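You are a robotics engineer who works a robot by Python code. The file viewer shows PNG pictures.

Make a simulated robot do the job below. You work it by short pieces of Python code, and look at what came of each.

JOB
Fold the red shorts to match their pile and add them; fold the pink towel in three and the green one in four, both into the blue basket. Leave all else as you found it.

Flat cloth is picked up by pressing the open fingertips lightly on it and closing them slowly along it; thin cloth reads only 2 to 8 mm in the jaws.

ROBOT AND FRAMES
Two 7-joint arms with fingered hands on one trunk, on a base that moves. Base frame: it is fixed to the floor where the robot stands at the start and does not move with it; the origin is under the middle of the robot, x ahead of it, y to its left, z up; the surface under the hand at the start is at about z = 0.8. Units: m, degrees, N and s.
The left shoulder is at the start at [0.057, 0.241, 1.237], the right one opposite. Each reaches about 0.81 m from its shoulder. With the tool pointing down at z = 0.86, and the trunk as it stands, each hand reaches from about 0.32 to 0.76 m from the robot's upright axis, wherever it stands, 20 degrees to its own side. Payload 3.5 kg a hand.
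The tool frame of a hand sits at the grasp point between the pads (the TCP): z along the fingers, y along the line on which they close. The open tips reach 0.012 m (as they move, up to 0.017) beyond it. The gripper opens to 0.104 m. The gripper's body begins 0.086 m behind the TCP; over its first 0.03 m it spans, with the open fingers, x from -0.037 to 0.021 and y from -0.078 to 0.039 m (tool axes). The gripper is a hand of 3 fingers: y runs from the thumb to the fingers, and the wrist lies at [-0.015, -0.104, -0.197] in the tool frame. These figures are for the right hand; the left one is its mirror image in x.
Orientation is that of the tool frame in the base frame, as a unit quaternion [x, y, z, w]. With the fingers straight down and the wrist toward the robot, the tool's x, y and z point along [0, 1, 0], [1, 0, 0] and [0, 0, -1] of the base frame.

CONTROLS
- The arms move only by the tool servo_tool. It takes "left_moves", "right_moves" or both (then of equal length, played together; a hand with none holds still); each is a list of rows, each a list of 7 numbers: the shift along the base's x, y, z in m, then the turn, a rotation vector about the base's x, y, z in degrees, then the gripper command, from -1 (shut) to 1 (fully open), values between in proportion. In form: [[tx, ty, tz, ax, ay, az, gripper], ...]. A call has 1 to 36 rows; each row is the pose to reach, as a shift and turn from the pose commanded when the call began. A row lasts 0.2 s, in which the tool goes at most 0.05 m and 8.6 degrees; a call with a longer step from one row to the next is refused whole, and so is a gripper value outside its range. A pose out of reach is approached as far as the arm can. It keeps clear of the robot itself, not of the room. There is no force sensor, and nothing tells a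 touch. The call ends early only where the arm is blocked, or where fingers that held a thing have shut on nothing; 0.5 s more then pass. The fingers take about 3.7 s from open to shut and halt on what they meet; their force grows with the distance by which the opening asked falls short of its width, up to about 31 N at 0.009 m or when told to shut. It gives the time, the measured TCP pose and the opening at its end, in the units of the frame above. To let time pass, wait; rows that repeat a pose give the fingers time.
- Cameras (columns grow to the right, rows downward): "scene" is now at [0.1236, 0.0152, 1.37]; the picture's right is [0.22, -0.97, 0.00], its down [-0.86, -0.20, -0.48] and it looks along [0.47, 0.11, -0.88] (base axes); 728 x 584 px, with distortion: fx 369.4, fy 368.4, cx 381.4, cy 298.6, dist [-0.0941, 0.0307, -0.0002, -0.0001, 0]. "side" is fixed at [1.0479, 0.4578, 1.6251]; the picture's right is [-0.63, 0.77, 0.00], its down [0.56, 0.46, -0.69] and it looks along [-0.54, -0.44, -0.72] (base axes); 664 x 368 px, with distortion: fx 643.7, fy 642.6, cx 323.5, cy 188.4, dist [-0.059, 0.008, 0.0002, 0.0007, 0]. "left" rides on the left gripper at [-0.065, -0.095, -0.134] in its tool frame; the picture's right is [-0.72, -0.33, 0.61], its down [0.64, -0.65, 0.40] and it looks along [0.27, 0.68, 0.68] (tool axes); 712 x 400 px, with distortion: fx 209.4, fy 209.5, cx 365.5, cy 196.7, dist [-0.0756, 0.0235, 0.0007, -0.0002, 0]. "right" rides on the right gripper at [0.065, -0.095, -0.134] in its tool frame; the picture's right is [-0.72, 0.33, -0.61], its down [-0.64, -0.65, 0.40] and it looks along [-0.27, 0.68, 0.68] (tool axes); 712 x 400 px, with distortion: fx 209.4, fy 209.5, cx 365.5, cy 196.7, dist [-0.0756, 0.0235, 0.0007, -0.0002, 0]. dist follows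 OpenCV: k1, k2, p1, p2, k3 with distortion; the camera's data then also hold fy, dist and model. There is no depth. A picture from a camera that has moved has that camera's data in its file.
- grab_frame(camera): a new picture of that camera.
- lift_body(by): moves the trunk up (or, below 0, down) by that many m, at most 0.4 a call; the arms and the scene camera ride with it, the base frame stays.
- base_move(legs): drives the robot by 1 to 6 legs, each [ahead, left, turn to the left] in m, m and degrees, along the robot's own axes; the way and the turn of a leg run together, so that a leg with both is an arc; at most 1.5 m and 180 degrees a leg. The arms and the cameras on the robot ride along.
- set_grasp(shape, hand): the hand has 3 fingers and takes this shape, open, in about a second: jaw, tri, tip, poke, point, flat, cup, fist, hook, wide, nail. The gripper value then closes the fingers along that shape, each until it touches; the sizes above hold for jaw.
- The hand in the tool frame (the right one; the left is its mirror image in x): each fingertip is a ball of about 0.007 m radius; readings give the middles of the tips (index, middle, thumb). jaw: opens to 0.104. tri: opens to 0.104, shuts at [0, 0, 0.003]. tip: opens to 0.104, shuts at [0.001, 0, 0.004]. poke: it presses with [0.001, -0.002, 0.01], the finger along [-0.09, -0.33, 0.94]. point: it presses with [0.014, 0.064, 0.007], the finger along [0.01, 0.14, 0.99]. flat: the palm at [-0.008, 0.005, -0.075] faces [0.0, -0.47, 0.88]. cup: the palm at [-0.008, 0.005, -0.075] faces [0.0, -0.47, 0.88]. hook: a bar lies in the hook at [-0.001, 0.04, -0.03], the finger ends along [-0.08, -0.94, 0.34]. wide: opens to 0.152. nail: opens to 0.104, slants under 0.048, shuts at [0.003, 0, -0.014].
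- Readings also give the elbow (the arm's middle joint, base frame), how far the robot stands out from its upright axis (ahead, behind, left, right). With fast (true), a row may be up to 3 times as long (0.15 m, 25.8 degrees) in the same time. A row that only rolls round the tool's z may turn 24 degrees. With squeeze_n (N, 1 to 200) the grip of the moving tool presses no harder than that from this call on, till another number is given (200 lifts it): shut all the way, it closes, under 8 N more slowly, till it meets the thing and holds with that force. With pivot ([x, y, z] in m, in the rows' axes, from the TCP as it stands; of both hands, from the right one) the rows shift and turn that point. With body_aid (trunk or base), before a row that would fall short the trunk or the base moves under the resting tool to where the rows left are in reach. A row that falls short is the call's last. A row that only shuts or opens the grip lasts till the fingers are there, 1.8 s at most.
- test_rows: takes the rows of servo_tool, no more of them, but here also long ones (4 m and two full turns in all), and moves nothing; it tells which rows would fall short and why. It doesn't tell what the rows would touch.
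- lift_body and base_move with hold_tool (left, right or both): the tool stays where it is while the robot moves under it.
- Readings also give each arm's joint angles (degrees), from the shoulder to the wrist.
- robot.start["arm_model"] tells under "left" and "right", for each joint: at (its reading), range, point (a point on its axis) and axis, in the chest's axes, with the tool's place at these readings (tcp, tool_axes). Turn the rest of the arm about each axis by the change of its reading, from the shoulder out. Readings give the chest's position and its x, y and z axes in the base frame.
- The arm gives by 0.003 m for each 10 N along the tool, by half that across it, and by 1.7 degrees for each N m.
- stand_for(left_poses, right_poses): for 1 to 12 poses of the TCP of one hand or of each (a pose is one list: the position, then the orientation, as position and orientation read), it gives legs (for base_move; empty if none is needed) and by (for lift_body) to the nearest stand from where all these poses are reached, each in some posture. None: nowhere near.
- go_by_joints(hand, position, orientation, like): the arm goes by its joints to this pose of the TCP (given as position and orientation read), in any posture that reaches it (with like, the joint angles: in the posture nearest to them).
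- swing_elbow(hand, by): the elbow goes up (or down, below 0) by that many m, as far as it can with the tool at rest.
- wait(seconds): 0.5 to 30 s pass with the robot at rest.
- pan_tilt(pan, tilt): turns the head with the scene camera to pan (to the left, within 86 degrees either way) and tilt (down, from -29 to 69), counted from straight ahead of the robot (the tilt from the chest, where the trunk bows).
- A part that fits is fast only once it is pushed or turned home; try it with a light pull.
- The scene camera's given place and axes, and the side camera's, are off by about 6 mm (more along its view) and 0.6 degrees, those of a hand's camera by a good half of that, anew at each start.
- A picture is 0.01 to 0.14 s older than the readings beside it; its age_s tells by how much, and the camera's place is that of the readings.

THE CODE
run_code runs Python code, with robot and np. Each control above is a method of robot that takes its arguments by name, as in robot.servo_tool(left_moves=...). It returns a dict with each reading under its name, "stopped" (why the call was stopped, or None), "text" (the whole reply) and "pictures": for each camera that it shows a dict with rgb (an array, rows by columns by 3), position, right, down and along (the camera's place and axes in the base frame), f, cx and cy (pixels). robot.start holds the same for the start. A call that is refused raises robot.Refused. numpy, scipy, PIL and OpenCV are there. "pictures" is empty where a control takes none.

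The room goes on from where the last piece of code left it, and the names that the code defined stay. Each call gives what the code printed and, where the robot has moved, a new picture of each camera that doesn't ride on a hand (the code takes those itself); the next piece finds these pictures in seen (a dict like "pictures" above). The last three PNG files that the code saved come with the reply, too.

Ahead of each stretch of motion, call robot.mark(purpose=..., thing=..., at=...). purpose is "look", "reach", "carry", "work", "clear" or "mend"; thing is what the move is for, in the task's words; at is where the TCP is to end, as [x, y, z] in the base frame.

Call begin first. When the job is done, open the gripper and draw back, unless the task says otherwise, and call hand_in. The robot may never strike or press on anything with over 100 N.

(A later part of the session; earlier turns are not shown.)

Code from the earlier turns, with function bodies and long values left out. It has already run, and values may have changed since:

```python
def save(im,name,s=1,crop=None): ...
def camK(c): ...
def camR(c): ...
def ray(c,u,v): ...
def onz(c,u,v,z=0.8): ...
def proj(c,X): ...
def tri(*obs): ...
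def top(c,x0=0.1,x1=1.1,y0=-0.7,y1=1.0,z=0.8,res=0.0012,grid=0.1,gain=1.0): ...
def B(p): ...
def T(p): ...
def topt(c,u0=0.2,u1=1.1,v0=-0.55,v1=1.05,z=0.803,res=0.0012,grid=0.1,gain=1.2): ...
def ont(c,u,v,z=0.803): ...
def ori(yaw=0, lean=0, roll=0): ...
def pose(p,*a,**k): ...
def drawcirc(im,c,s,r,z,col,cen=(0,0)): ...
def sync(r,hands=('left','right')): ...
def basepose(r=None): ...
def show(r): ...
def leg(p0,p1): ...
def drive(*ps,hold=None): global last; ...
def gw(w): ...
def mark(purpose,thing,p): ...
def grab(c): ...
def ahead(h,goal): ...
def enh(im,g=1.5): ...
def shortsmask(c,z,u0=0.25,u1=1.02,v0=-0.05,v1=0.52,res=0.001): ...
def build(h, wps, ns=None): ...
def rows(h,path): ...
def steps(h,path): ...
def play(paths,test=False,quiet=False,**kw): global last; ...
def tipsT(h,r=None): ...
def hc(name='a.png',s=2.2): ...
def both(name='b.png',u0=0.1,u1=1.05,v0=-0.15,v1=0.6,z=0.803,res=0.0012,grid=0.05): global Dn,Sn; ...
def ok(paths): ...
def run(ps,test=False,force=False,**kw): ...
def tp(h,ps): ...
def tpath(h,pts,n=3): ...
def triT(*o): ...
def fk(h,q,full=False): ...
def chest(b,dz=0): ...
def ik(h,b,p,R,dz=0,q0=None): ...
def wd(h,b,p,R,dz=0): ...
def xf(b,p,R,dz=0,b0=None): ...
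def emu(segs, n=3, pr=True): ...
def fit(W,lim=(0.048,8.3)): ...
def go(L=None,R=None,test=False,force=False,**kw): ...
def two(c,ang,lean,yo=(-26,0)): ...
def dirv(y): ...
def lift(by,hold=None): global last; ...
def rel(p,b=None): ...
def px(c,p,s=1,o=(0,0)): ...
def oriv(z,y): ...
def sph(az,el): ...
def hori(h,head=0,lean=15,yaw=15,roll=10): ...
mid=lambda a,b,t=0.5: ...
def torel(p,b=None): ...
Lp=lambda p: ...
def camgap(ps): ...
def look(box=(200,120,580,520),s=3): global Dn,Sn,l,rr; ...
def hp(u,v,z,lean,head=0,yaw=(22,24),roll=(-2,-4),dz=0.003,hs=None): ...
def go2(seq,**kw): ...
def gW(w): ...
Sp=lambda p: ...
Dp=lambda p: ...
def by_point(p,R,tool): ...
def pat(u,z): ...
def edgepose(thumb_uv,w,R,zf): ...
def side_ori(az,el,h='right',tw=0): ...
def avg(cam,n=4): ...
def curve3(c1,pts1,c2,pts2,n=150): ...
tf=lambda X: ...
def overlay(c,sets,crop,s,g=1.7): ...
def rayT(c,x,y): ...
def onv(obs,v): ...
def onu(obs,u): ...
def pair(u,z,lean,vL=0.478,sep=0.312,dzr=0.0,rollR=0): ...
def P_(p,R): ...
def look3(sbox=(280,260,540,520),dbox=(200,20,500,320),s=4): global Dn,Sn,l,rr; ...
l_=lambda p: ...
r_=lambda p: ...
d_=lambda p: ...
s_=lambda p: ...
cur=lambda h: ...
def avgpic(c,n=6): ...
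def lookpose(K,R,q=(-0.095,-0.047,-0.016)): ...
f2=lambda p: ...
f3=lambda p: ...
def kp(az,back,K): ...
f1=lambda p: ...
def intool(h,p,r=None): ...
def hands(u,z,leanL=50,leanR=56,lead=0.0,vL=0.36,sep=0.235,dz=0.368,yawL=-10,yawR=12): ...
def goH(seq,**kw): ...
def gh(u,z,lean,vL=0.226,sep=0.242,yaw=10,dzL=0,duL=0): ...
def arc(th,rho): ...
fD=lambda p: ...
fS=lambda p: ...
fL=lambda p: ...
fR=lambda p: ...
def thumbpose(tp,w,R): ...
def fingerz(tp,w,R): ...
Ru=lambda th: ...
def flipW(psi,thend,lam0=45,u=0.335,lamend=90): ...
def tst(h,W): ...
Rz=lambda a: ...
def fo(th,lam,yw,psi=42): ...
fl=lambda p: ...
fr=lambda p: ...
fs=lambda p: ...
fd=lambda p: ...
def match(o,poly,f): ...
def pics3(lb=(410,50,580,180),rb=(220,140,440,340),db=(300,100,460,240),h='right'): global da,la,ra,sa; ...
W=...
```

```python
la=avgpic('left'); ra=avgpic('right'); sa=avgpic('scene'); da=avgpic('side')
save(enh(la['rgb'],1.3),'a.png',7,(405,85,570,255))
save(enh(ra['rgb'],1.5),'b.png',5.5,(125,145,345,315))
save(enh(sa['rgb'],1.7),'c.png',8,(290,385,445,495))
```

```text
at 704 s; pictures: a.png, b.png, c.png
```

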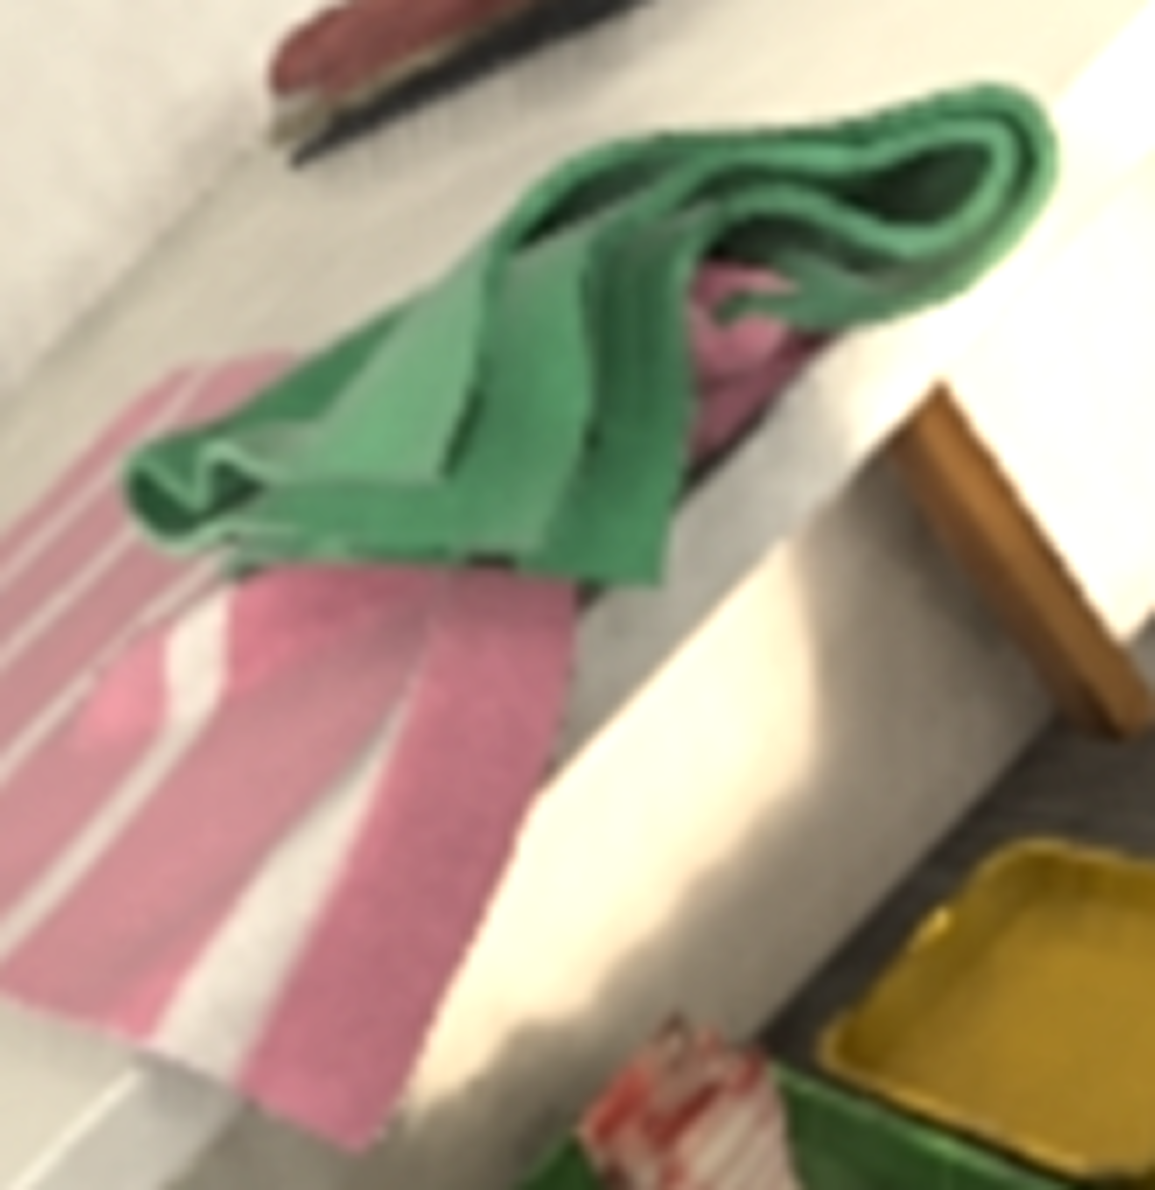

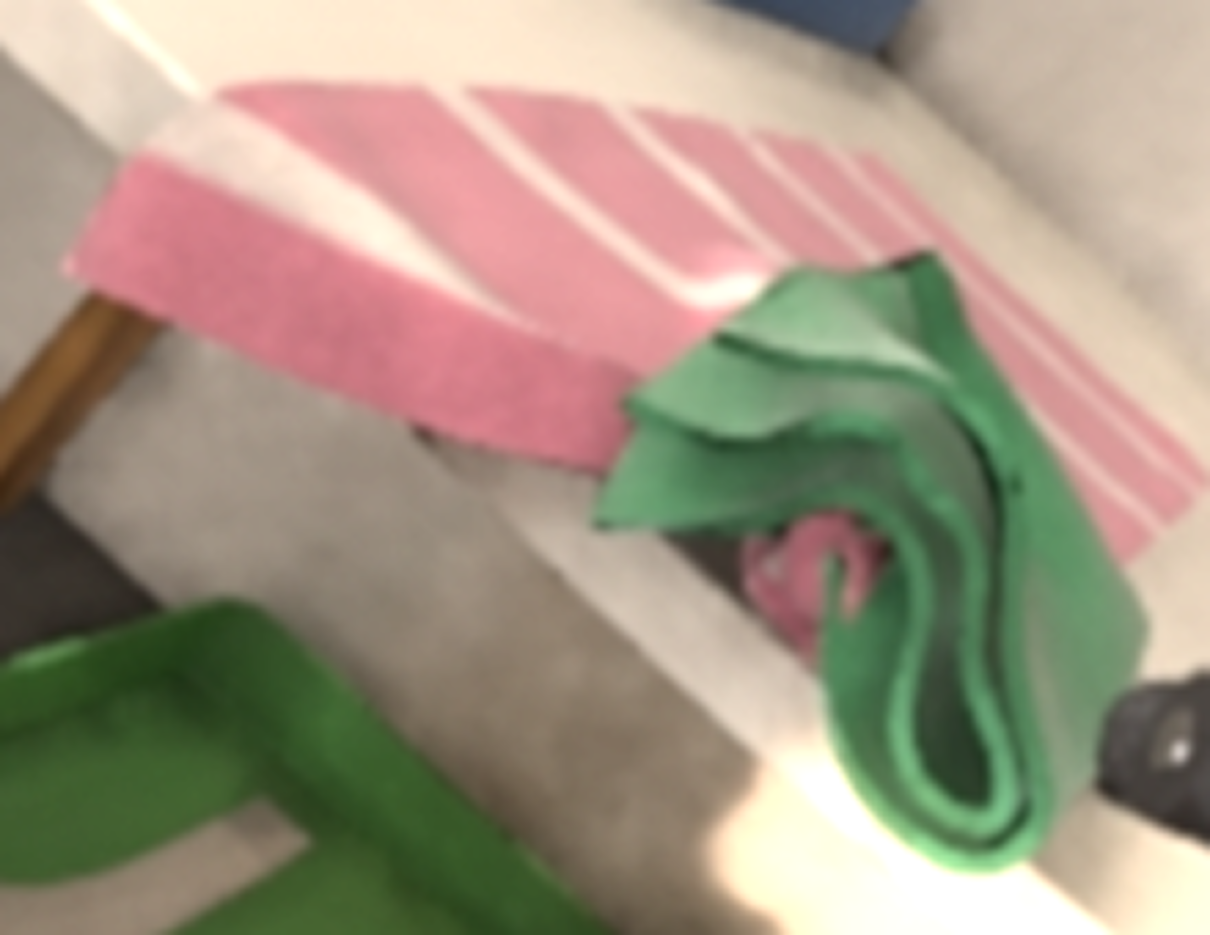

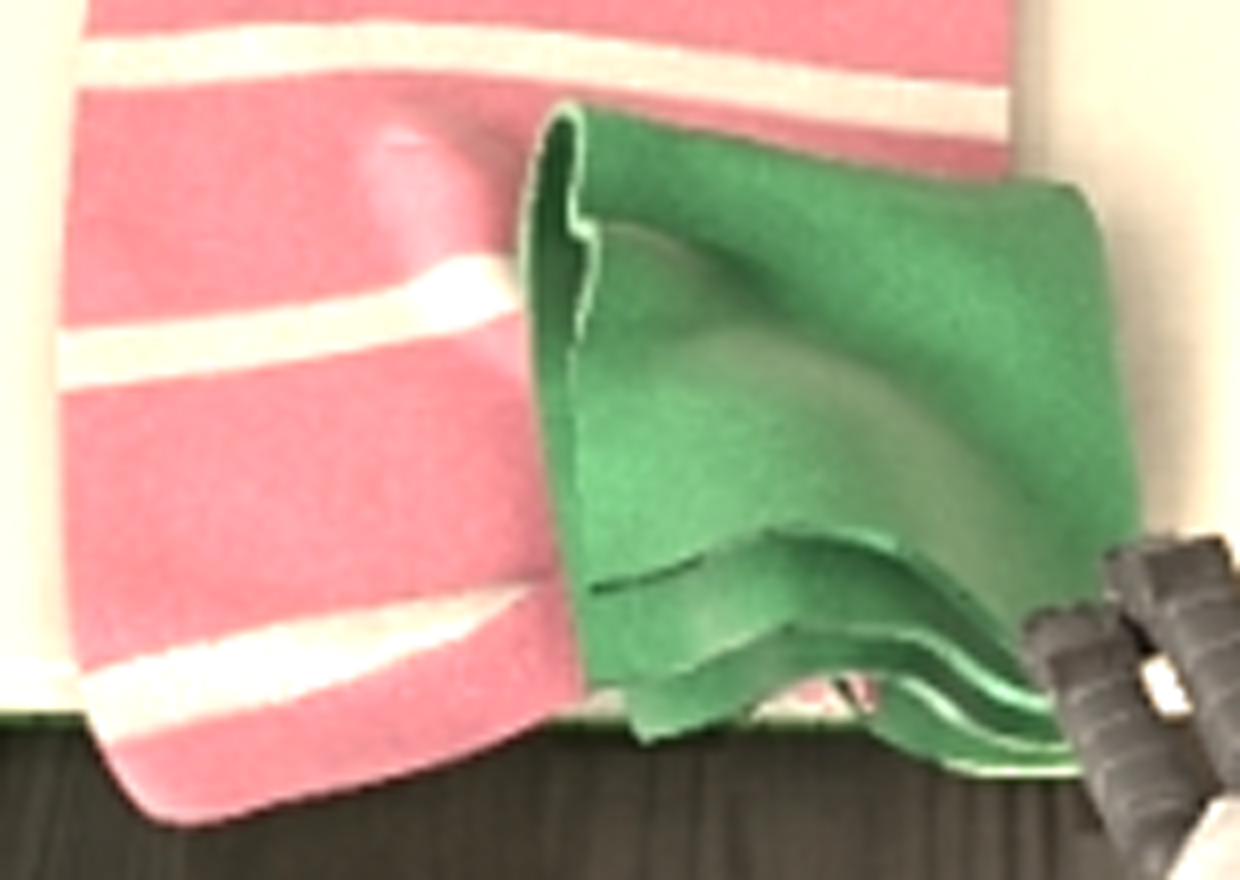

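```python
fl=lambda p:px(la,p,7,(405,85)); fr=lambda p:px(ra,p,5.5,(125,145)); fs=lambda p:px(sa,p,8,(290,385))
print('A',triT(fl((355,1150)),fr((68,268)),fs((175,825))))
print('stripe1 left outer',triT(fl((240,1090)),fr((135,155)),fs((110,745))))
print('stripe1 left inner',triT(fl((155,1040)),fr((212,97)),fs((80,680))))
pn=[(355,1150),(410,1080),(480,920),(540,790),(580,600)]
for p in [(200,335),(350,400),(480,450),(600,472)]: print('pink near edge',match(fr(p),pn,fl))
L1=[(720,320),(760,300),(830,325),(920,300),(1000,240),(1050,160)]
for p in [(832,560),(828,650),(835,740),(890,830),(980,865)]: print('L1',match(fr(p),L1,fl))
L2=[(660,580),(690,420),(695,260),(750,205),(810,195),(870,240),(940,230),(1000,170)]
for p in [(720,528),(840,495),(900,520),(925,590),(905,700),(920,780)]: print('L2',match(fr(p),L2,fl))
L3=[(530,560),(590,430),(590,260),(660,205),(740,160),(850,160),(960,125),(1000,150)]
for p in [(720,435),(860,425),(940,490),(975,590),(975,700),(1010,780)]: print('L3',match(fr(p),L3,fl))
L4=[(445,470),(480,380),(495,250),(560,175),(680,140),(830,135),(980,92),(1040,120)]
for p in [(800,355),(930,385),(995,470),(1010,580),(1010,680),(1042,790)]: print('L4',match(fr(p),L4,fl))
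print('G4',triT(fl((445,470)),fr((718,338)),fs((592,590))))
print('G3',triT(fl((530,560)),fr((625,402)),fs((585,685))))
print('G2',triT(fl((660,582)),fr((595,525)),fs((645,742))))
print('knot',triT(fl((735,330)),fr((815,570)),fs((830,695))))
```

```text
A (array([0.2635, 0.3639, 0.771 ]), array([0.0038, 0.0035, 0.0013]))
stripe1 left outer (array([0.2718, 0.3745, 0.7937]), array([0.0034, 0.0043, 0.0024]))
stripe1 left inner (array([0.282 , 0.3795, 0.8082]), array([0.0038, 0.0038, 0.0031]))
pink near edge (array([0.297, 0.36 , 0.749]), 0.0)
pink near edge (array([0.291, 0.318, 0.768]), 0.0002)
pink near edge (array([0.291, 0.287, 0.782]), 0.0001)
pink near edge (array([0.293, 0.263, 0.797]), 0.0003)
L1 (array([0.261, 0.205, 0.836]), 0.0)
L1 (array([0.257, 0.193, 0.824]), 0.0001)
L1 (array([0.242, 0.18 , 0.823]), 0.0042)
L1 (array([0.259, 0.161, 0.809]), 0.0097)
L1 (array([0.282, 0.14 , 0.798]), 0.0039)
L2 (array([0.216, 0.214, 0.851]), 0.0)
L2 (array([0.27 , 0.214, 0.843]), 0.0)
L2 (array([0.255, 0.199, 0.854]), 0.0001)
L2 (array([0.303, 0.19 , 0.824]), 0.0002)
L2 (array([0.359, 0.177, 0.768]), 0.0)
L2 (array([0.423, 0.156, 0.714]), 0.0007)
L3 (array([0.293, 0.247, 0.823]), 0.0001)
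L3 (array([0.237, 0.213, 0.87 ]), 0.0)
L3 (array([0.258, 0.198, 0.863]), 0.0)
L3 (array([0.265, 0.18 , 0.849]), 0.0001)
L3 (array([0.251, 0.166, 0.84 ]), 0.0001)
L3 (array([0.264, 0.149, 0.825]), 0.0001)
L4 (array([0.3  , 0.248, 0.846]), 0.0)
L4 (array([0.305, 0.221, 0.86 ]), 0.0)
L4 (array([0.345, 0.201, 0.841]), 0.0)
L4 (array([0.27 , 0.176, 0.854]), 0.0002)
L4 (array([0.256, 0.163, 0.845]), 0.0001)
L4 (array([0.263, 0.143, 0.829]), 0.0)
G4 (array([0.2884, 0.2594, 0.8454]), array([0.0034, 0.004 , 0.0012]))
G3 (array([0.2759, 0.262 , 0.8256]), array([0.0032, 0.003 , 0.0003]))
G2 (array([0.2701, 0.2479, 0.8056]), array([0.0035, 0.0037, 0.0007]))
knot (array([0.2703, 0.2064, 0.831 ]), array([0.0033, 0.0037, 0.0006]))
at 704 s; pictures: none, as the robot has not moved
```

```python
pn=[(175,825),(300,800),(420,770),(520,730),(590,695)]
for p in [(200,335),(350,400),(480,450),(600,472)]: print('pink near edge',match(fr(p),pn,fs))
L1=[(835,680),(870,725),(940,765),(1010,778),(1090,775),(1150,750)]
for p in [(832,560),(828,650),(835,740),(890,830),(980,865)]: print('L1',match(fr(p),L1,fs))
L2=[(645,742),(750,705),(820,672),(900,672),(970,735),(1030,752),(1100,745)]
for p in [(720,528),(840,495),(900,520),(925,590),(905,700),(920,780)]: print('L2',match(fr(p),L2,fs))
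L3=[(585,685),(690,670),(790,628),(900,635),(990,690),(1060,712),(1120,720)]
for p in [(720,435),(860,425),(940,490),(975,590),(975,700),(1010,780)]: print('L3',match(fr(p),L3,fs))
L4=[(592,590),(700,565),(770,530),(880,540),(970,600),(1030,660),(1110,700)]
for p in [(800,355),(930,385),(995,470),(1010,580),(1010,680),(1042,790)]: print('L4',match(fr(p),L4,fs))
print('pink under knot', triT(fl((720,420)),fr((780,615))))
print('table edge', ont(*fr((200,95)),0.80), ont(*fs((300,712)),0.80), ont(*fl((145,1065)),0.80))
```

```text
pink near edge (array([0.268, 0.339, 0.772]), 0.0003)
pink near edge (array([0.272, 0.307, 0.782]), 0.0)
pink near edge (array([0.279, 0.281, 0.79 ]), 0.0001)
pink near edge (array([0.284, 0.261, 0.802]), 0.0025)
L1 (array([0.275, 0.206, 0.829]), 0.0022)
L1 (array([0.268, 0.194, 0.817]), 0.0002)
L1 (array([0.265, 0.181, 0.806]), 0.0001)
L1 (array([0.263, 0.16 , 0.801]), 0.0)
L1 (array([0.262, 0.142, 0.809]), 0.0003)
L2 (array([0.272, 0.228, 0.818]), 0.0003)
L2 (array([0.269, 0.213, 0.843]), 0.0004)
L2 (array([0.269, 0.201, 0.848]), 0.0002)
L2 (array([0.27 , 0.188, 0.84 ]), 0.0)
L2 (array([0.267, 0.176, 0.821]), 0.0)
L2 (array([0.266, 0.163, 0.811]), 0.0002)
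L3 (array([0.276, 0.242, 0.831]), 0.0004)
L3 (array([0.274, 0.221, 0.855]), 0.0)
L3 (array([0.275, 0.2  , 0.856]), 0.0003)
L3 (array([0.272, 0.18 , 0.846]), 0.0002)
L3 (array([0.271, 0.165, 0.829]), 0.0002)
L3 (array([0.269, 0.149, 0.822]), 0.0001)
L4 (array([0.291, 0.245, 0.85 ]), 0.0003)
L4 (array([0.295, 0.219, 0.864]), 0.0)
L4 (array([0.295, 0.196, 0.86 ]), 0.0002)
L4 (array([0.288, 0.177, 0.846]), 0.0003)
L4 (array([0.28 , 0.162, 0.833]), 0.0001)
L4 (array([0.272, 0.142, 0.824]), 0.0002)
pink under knot (array([0.2841, 0.2086, 0.8113]), array([0.0043, 0.0043]))
table edge [0.28540074 0.38695032 0.8       ] [0.27954177 0.33075992 0.8       ] [0.2964971  0.38071323 0.8       ]
at 704 s; pictures: none, as the robot has not moved
```

```python
def HP(u,z,lean,vL=0.85,sep=0.175,yaw=14,dzR=-0.04,duR=0.0,leanR=None):
    return {'left':(np.array([u,vL,z]),ori(-yaw,lean)),'right':(np.array([u+duR,vL-sep,z+dzR]),ori(yaw,lean if leanR is None else leanR))}
b0=tuple(basepose()); b1=(0.07,0.70,0)
for dz in (-0.08,-0.12,-0.16,-0.2):
  for lam in (30,40,50):
    segs=[(b0,dz,{'left':((0.30,0.35,0.79),ori(-14,58)),'right':((0.305,0.178,0.82),ori(14,58))}),
          (b0,dz,HP(0.36,1.0,35,vL=0.35)),(b0,dz,HP(0.52,1.35,35,vL=0.36)),
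          (b1,dz,HP(0.835,1.35,lam)),(b1,dz,HP(0.835,1.25,lam)),(b1,dz,HP(0.70,1.11,lam)),(b1,dz,HP(0.84,0.97,lam)),(b1,dz,HP(0.72,0.85,30,dzR=0.01,duR=0.04))]
    print(dz,lam,end=' '); emu(segs,n=4)
```

```text
-0.08 30 False left hand would fall short: row 16, 29 (row 16: the arm is stretched; short by 0.003 m and 0.0 degrees; another posture of the arm reaches the last pose; with body_aid the robot looks for a place from which the rows are in reach)
right hand would fall short: row 16, 17, 27, 28, 29, 30, 31, 32 (row 16: the arm is stretched; short by 0.009 m and 1.0 degrees; another posture of the arm reaches the last pose; with body_a
-0.08 40 False left hand would fall short: row 29 (row 29: the arm is stretched; short by 0.01 m and 1.0 degrees; another posture of the arm reaches the last pose; with body_aid the robot looks for a place from which the rows are in reach)
right hand would fall short: row 27, 28, 29, 30, 31, 32 (row 27: the arm is stretched; short by 0.004 m and 0.0 degrees; another posture of the arm reaches the last pose; with body_aid the robot 
-0.08 50 False left hand would fall short: row 29 (row 29: the arm is stretched; short by 0.022 m and 3.0 degrees; another posture of the arm reaches the last pose; with body_aid the robot looks for a place from which the rows are in reach)
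right hand would fall short: row 27, 28, 29, 30, 31, 32 (row 27: the arm is stretched; short by 0.006 m and 0.0 degrees; another posture of the arm reaches the last pose; with body_aid the robot
-0.12 30 False left hand would fall short: row 15, 16, 17, 18 (row 15: the arm is stretched; short by 0.003 m and 0.0 degrees; another posture of the arm reaches the last pose; with body_aid the robot looks for a place from which the rows are in reach)
right hand would fall short: row 15, 16, 17, 18, 19, 28, 29, 30, 31 (row 15: the arm is stretched; short by 0.007 m and 0.0 degrees; another posture of the arm reaches the last pose;
-0.12 40 False right hand would fall short: row 28, 29, 30, 31 (row 28: the arm is stretched; short by 0.019 m and 0.0 degrees; another posture of the arm reaches the last pose; with body_aid the robot looks for a place from which the rows are in reach)
-0.12 50 False right hand would fall short: row 28, 29, 30, 31 (row 28: the arm is stretched; short by 0.023 m and 0.0 degrees; another posture of the arm reaches the last pose; with body_aid the robot looks for a place from which the rows are in reach)
-0.16 30 False left hand would fall short: row 15, 16, 17, 18, 19 (row 15: the arm is stretched; short by 0.021 m and 1.0 degrees; another posture of the arm reaches the last pose; with body_aid the robot looks for a place from which the rows are in reach)
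right hand would fall short: row 15, 16, 17, 18, 19, 20, 28, 29, 30 (row 15: the arm is stretched; short by 0.021 m and 1.0 degrees; another posture of the arm reaches the last p
-0.16 40 False left hand would fall short: row 16 (row 16: the arm is stretched; short by 0.007 m and 1.0 degrees; another posture of the arm reaches the last pose; with body_aid the robot looks for a place from which the rows are in reach)
right hand would fall short: row 16, 17, 29, 30 (row 16: the arm is stretched; short by 0.011 m and 1.0 degrees; another posture of the arm reaches the last pose; with body_aid the robot looks f
-0.16 50 False right hand would fall short: row 28, 29 (row 28: the arm is stretched; short by 0.008 m and 0.0 degrees; another posture of the arm reaches the last pose; with body_aid the robot looks for a place from which the rows are in reach)
-0.2 30 False left hand would fall short: row 14, 15, 16, 17, 18, 19, 20 (row 14: the arm is stretched; short by 0.01 m and 0.0 degrees; another posture of the arm reaches the last pose; with body_aid the robot looks for a place from which the rows are in reach)
right hand would fall short: row 14, 15, 16, 17, 18, 19, 20 (row 14: the arm is stretched; short by 0.007 m and 0.0 degrees; another posture of the arm reaches the last po
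-0.2 40 False left hand would fall short: row 15, 16, 17, 18 (row 15: the arm is stretched; short by 0.021 m and 1.0 degrees; another posture of the arm reaches the last pose; with body_aid the robot looks for a place from which the rows are in reach)
right hand would fall short: row 15, 16, 17, 18 (row 15: the arm is stretched; short by 0.019 m and 1.0 degrees; another posture of the arm reaches the last pose; with body_aid the r
-0.2 50 True
at 704 s; pictures: scene, side
```

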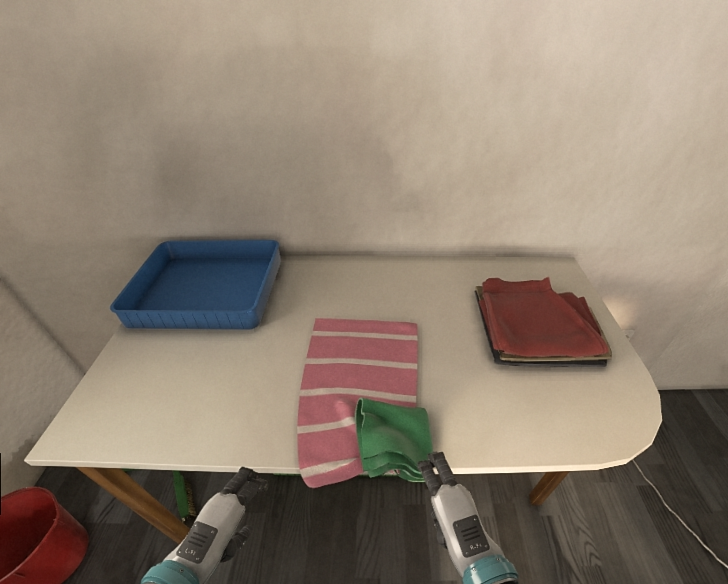

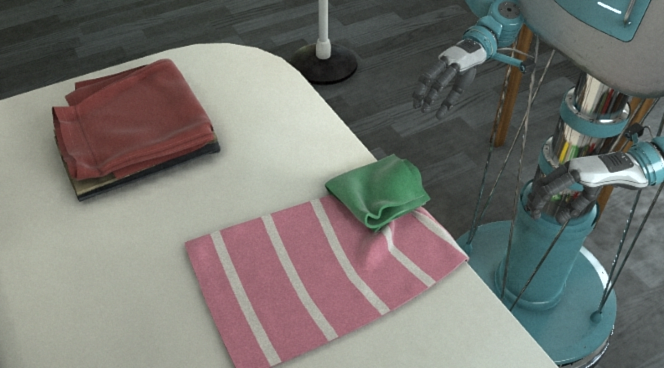

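```python
RR=ori(13,58); RL=ori(-15,58)
mark('reach','green towel and pink towel',thumbpose((0.281,0.177,0.780),0.088,RR))
lift(-0.10)
WR=[(thumbpose((0.232,0.168,0.782),0.088,RR),RR,gw(0.088),5),(thumbpose((0.279,0.177,0.778),0.088,RR),None,None,4)]
WL=[(thumbpose((0.228,0.365,0.752),0.072,RL),RL,gw(0.072),5),(thumbpose((0.279,0.351,0.748),0.072,RL),None,None,4)]
ps=fit({'left':WL,'right':WR}); print(camgap(ps), ok(ps))
print(fingerz((0.279,0.177,0.778),0.088,RR), fingerz((0.279,0.351,0.748),0.072,RL))
look3(sbox=(270,300,520,584),dbox=(260,80,520,300),s=4)
```

```text
t 706.3 stopped None base [-0.124  0.229 -0.3  ] chest [-0.09   0.23   1.249]
  left [0.1896 0.4196 0.7995] w 0.0504 q [-36.6, 19.5, -10.7, 119.1, -34.4, -6.7, 42.7] elb [-0.24  0.57  1.02]
  right [0.2148 0.15   0.8157] w 0.0591 q [-8.7, 31.0, -55.0, 111.0, -82.1, -42.9, 96.4] elb [-0.12 -0.15  0.98]
0.122 (True, 'every row is in reach')
[0.33238955 0.18932595 0.86285798] [0.32373706 0.33901274 0.81928921]
at 706 s; pictures: scene, side, b.png, a.png, c.png
```

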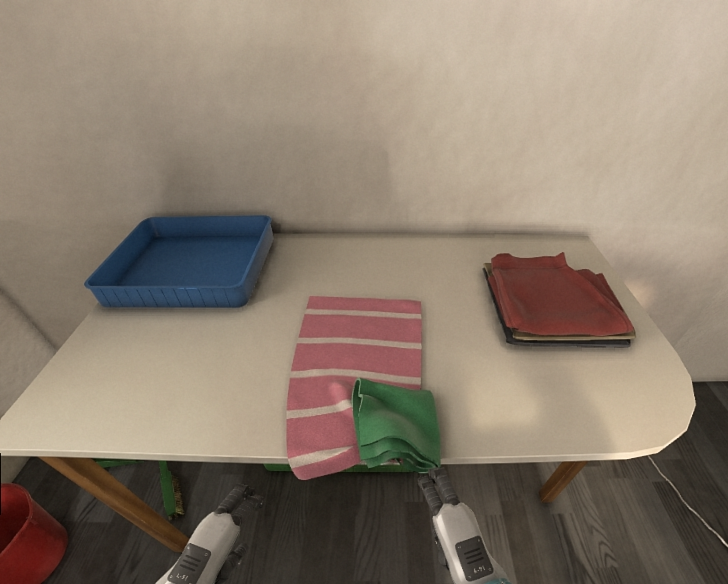

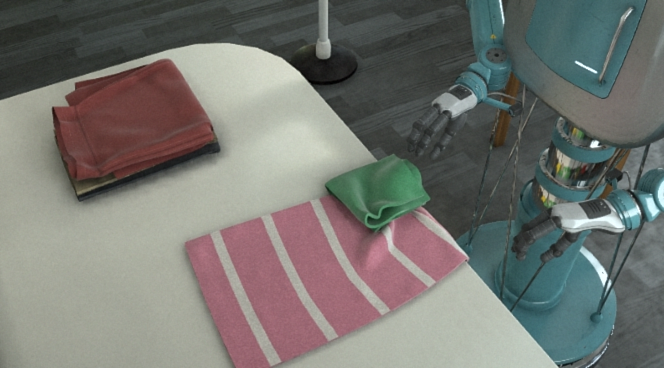

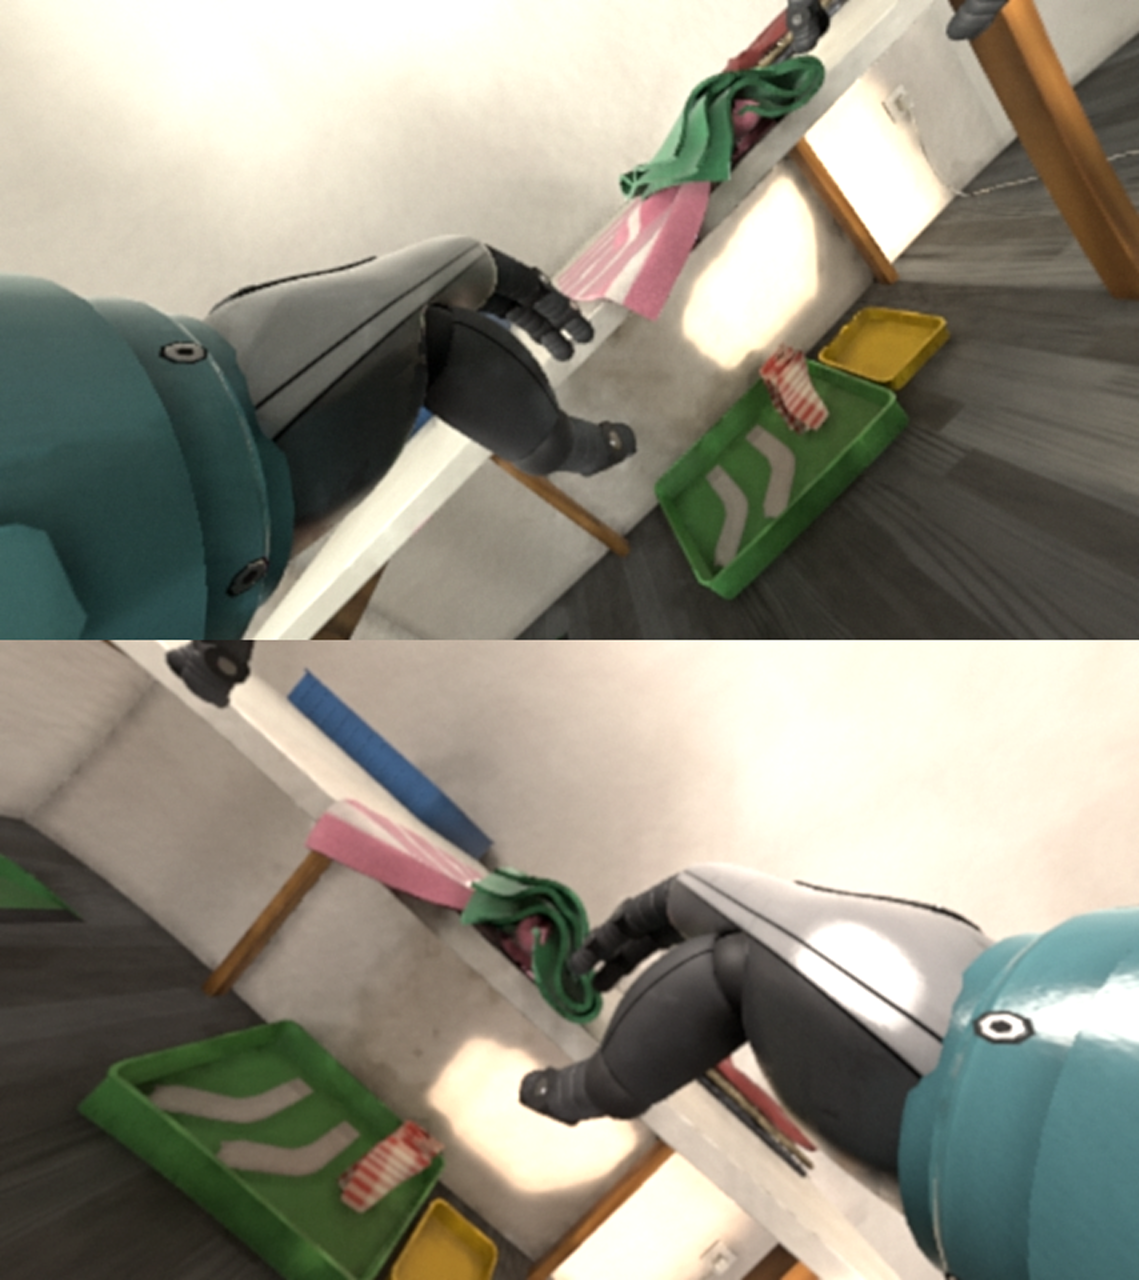

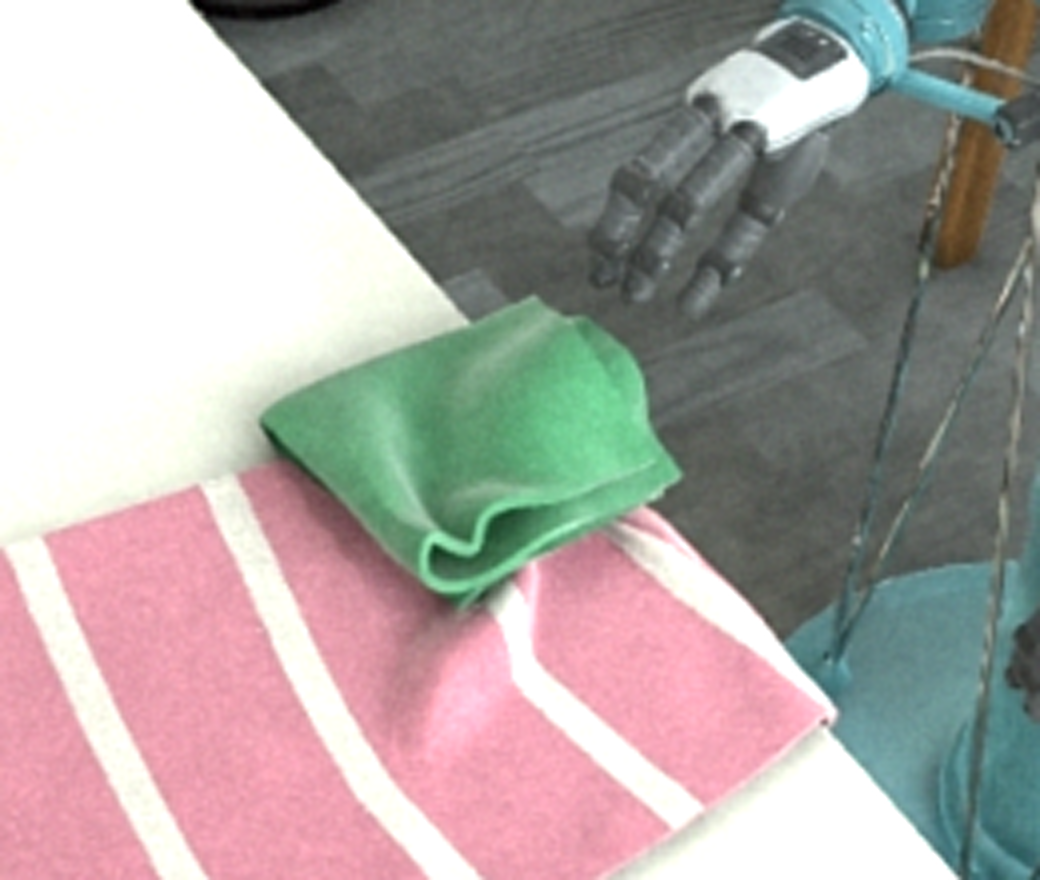

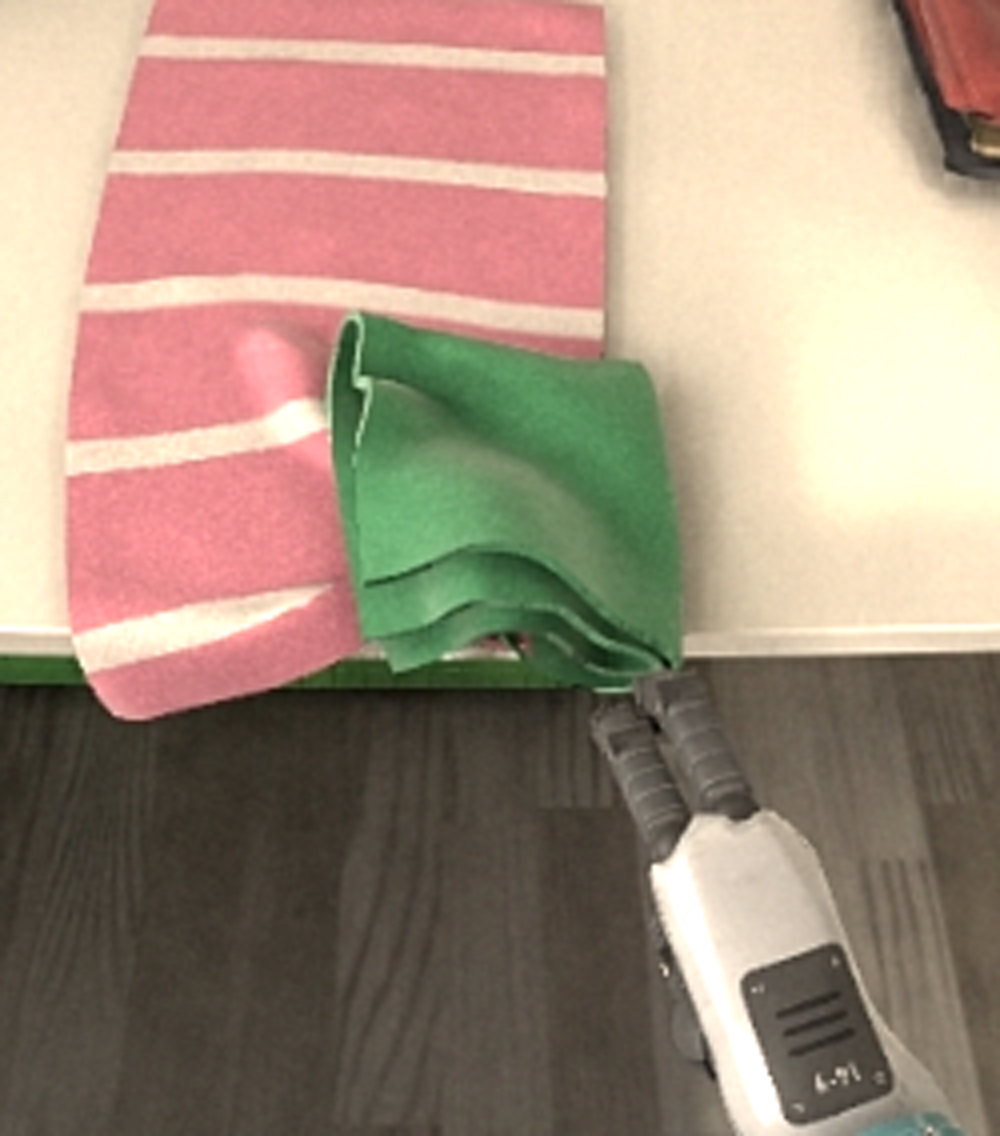

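```python
WR=[(thumbpose((0.203,0.160,0.790),0.085,ori(14,54)),ori(14,54),gw(0.085),5),(thumbpose((0.245,0.170,0.782),0.092,RR),RR,gw(0.092),3),(thumbpose((0.278,0.177,0.779),0.092,RR),None,None,3)]
WL=[(thumbpose((0.195,0.385,0.757),0.076,ori(-15,52)),ori(-15,52),gw(0.076),5),(thumbpose((0.243,0.360,0.749),0.082,RL),RL,gw(0.082),3),(thumbpose((0.279,0.351,0.748),0.082,RL),None,None,3)]
go(L=WL,R=WR)
print(tipsT('left'),tipsT('right'))
look3(sbox=(270,330,520,560),dbox=(300,100,540,320),s=4)
```

```text
t 709.0 stopped None base [-0.124  0.229 -0.3  ] chest [-0.09   0.23   1.248]
  left [0.3019 0.3447 0.7895] w 0.0815 q [-14.1, -0.8, -8.9, 83.4, -13.5, 31.1, 8.3] elb [-0.14  0.46  0.95]
  right [0.3039 0.1827 0.8243] w 0.0925 q [5.6, 19.9, -58.4, 88.5, -103.4, -48.8, 120.0] elb [-0.06 -0.09  0.96]
[[0.32786114 0.331128   0.82845413]
 [0.33249135 0.34748681 0.82847815]
 [0.27951035 0.35067691 0.74632192]] [[0.33314822 0.19418148 0.86694642]
 [0.33695681 0.17843441 0.86671302]
 [0.27929197 0.17704039 0.77699628]]
at 709 s; pictures: scene, side, b.png, a.png, c.png
```

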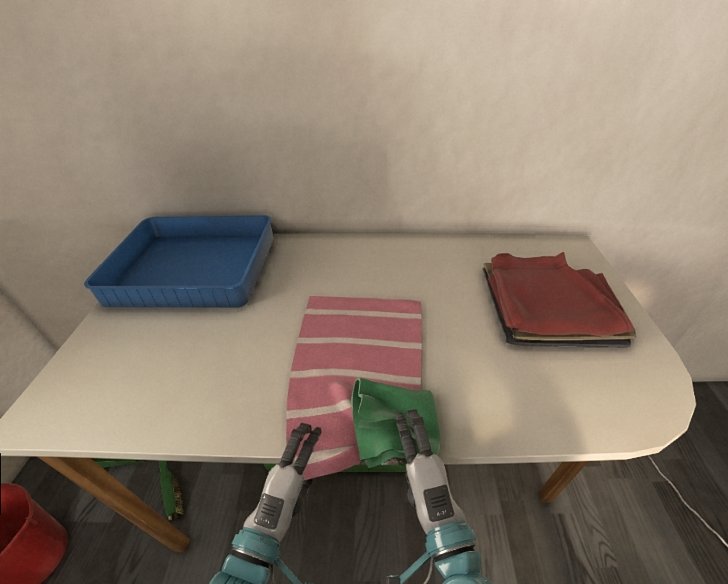

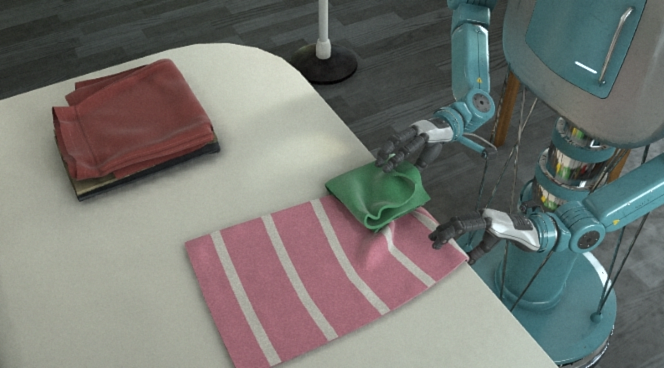

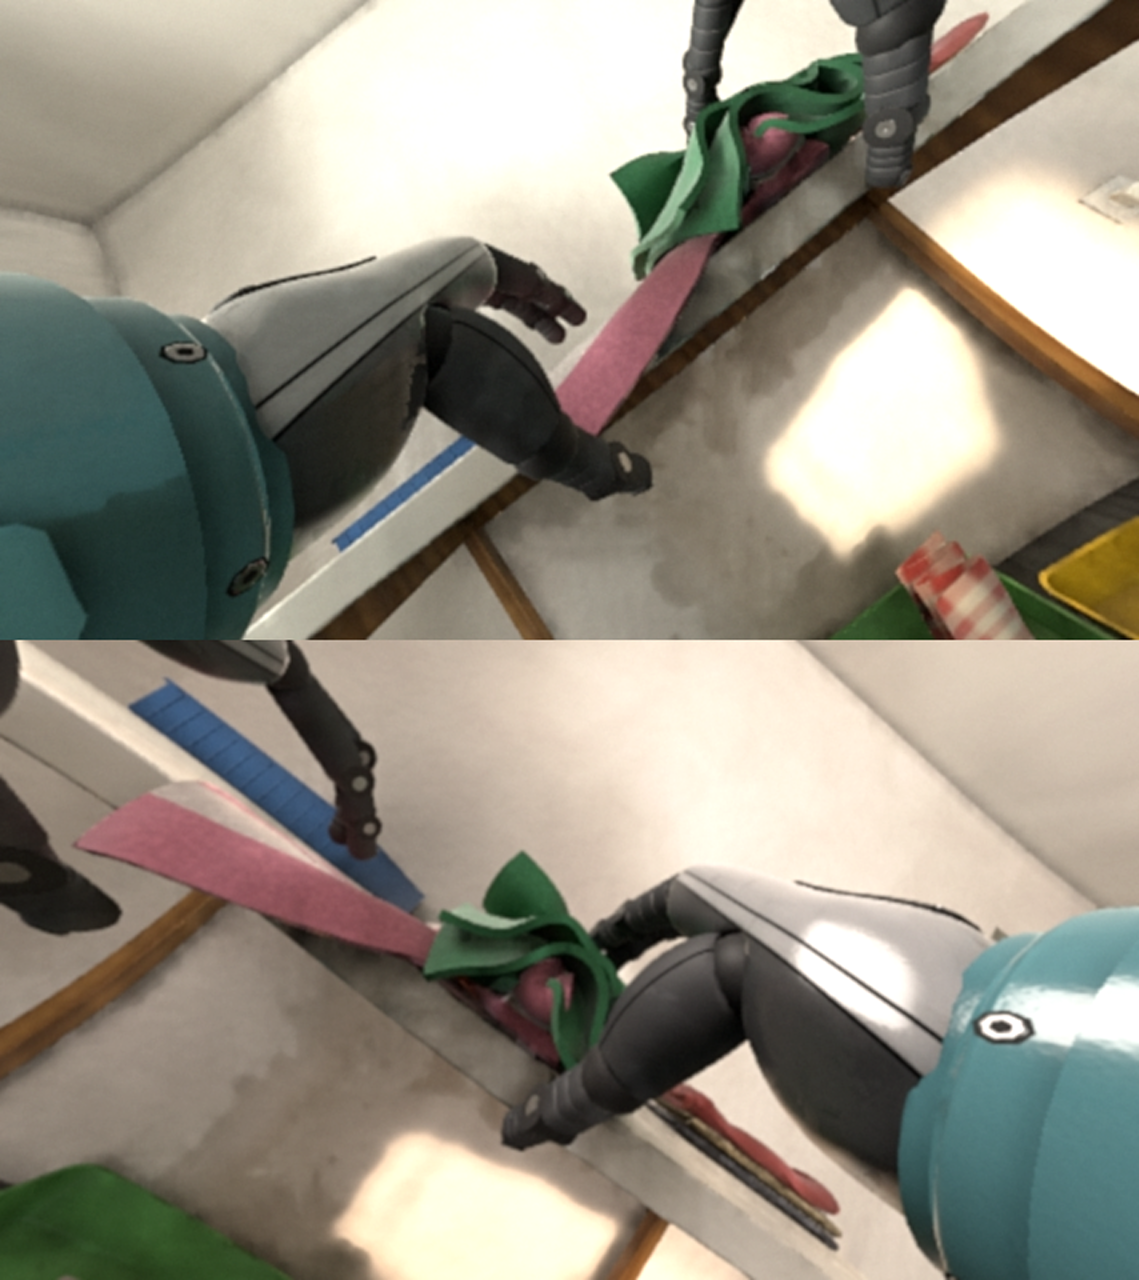

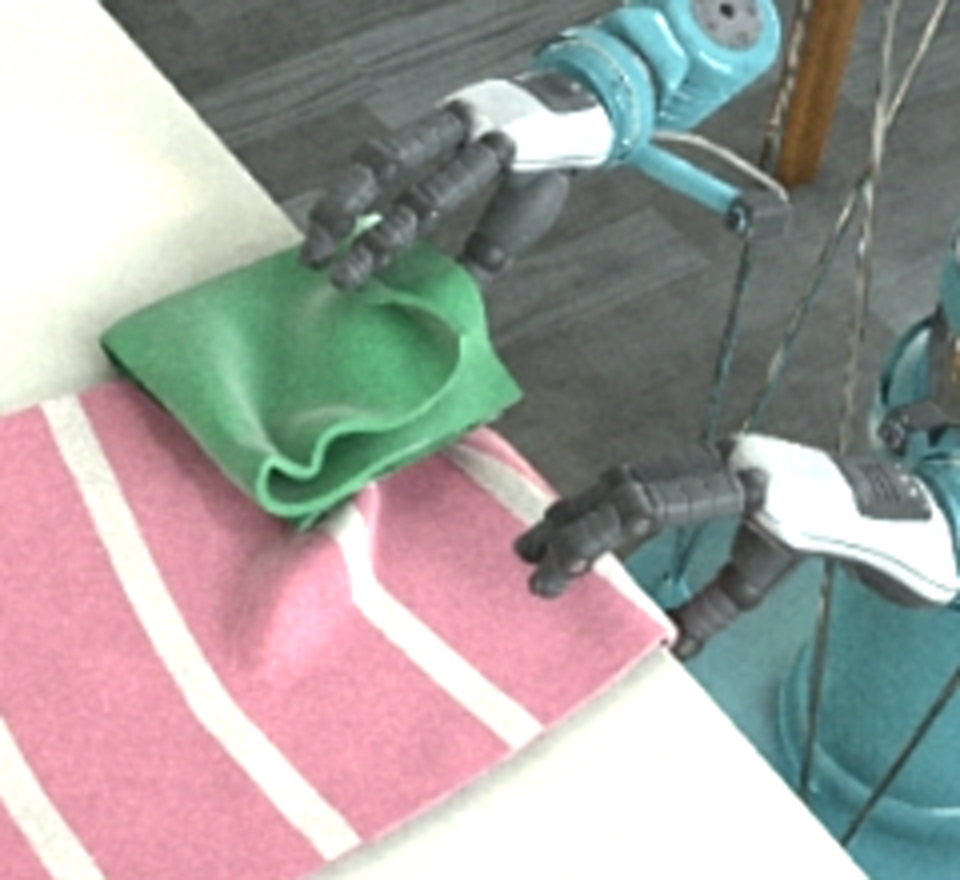

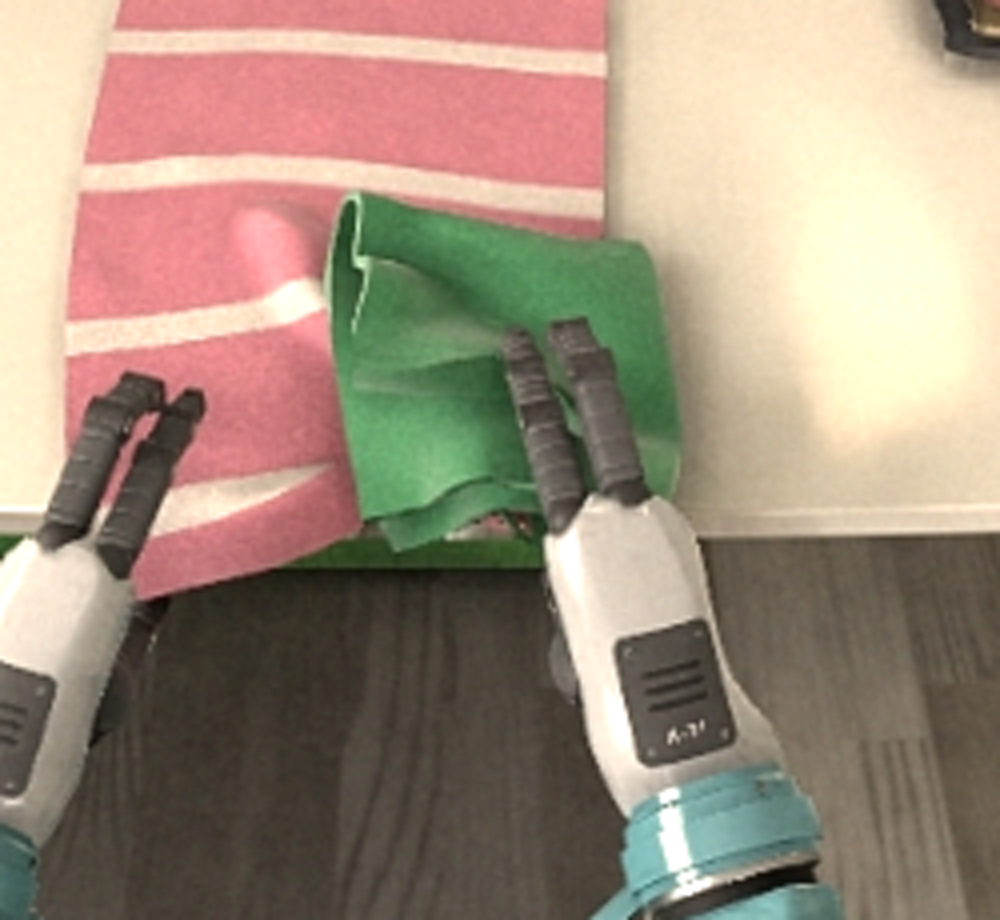

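```python
pics3(lb=(360,10,580,190),rb=(250,115,440,275),db=(320,125,450,240))
```

```text
at 709 s; pictures: a.png, b.png, c.png
```

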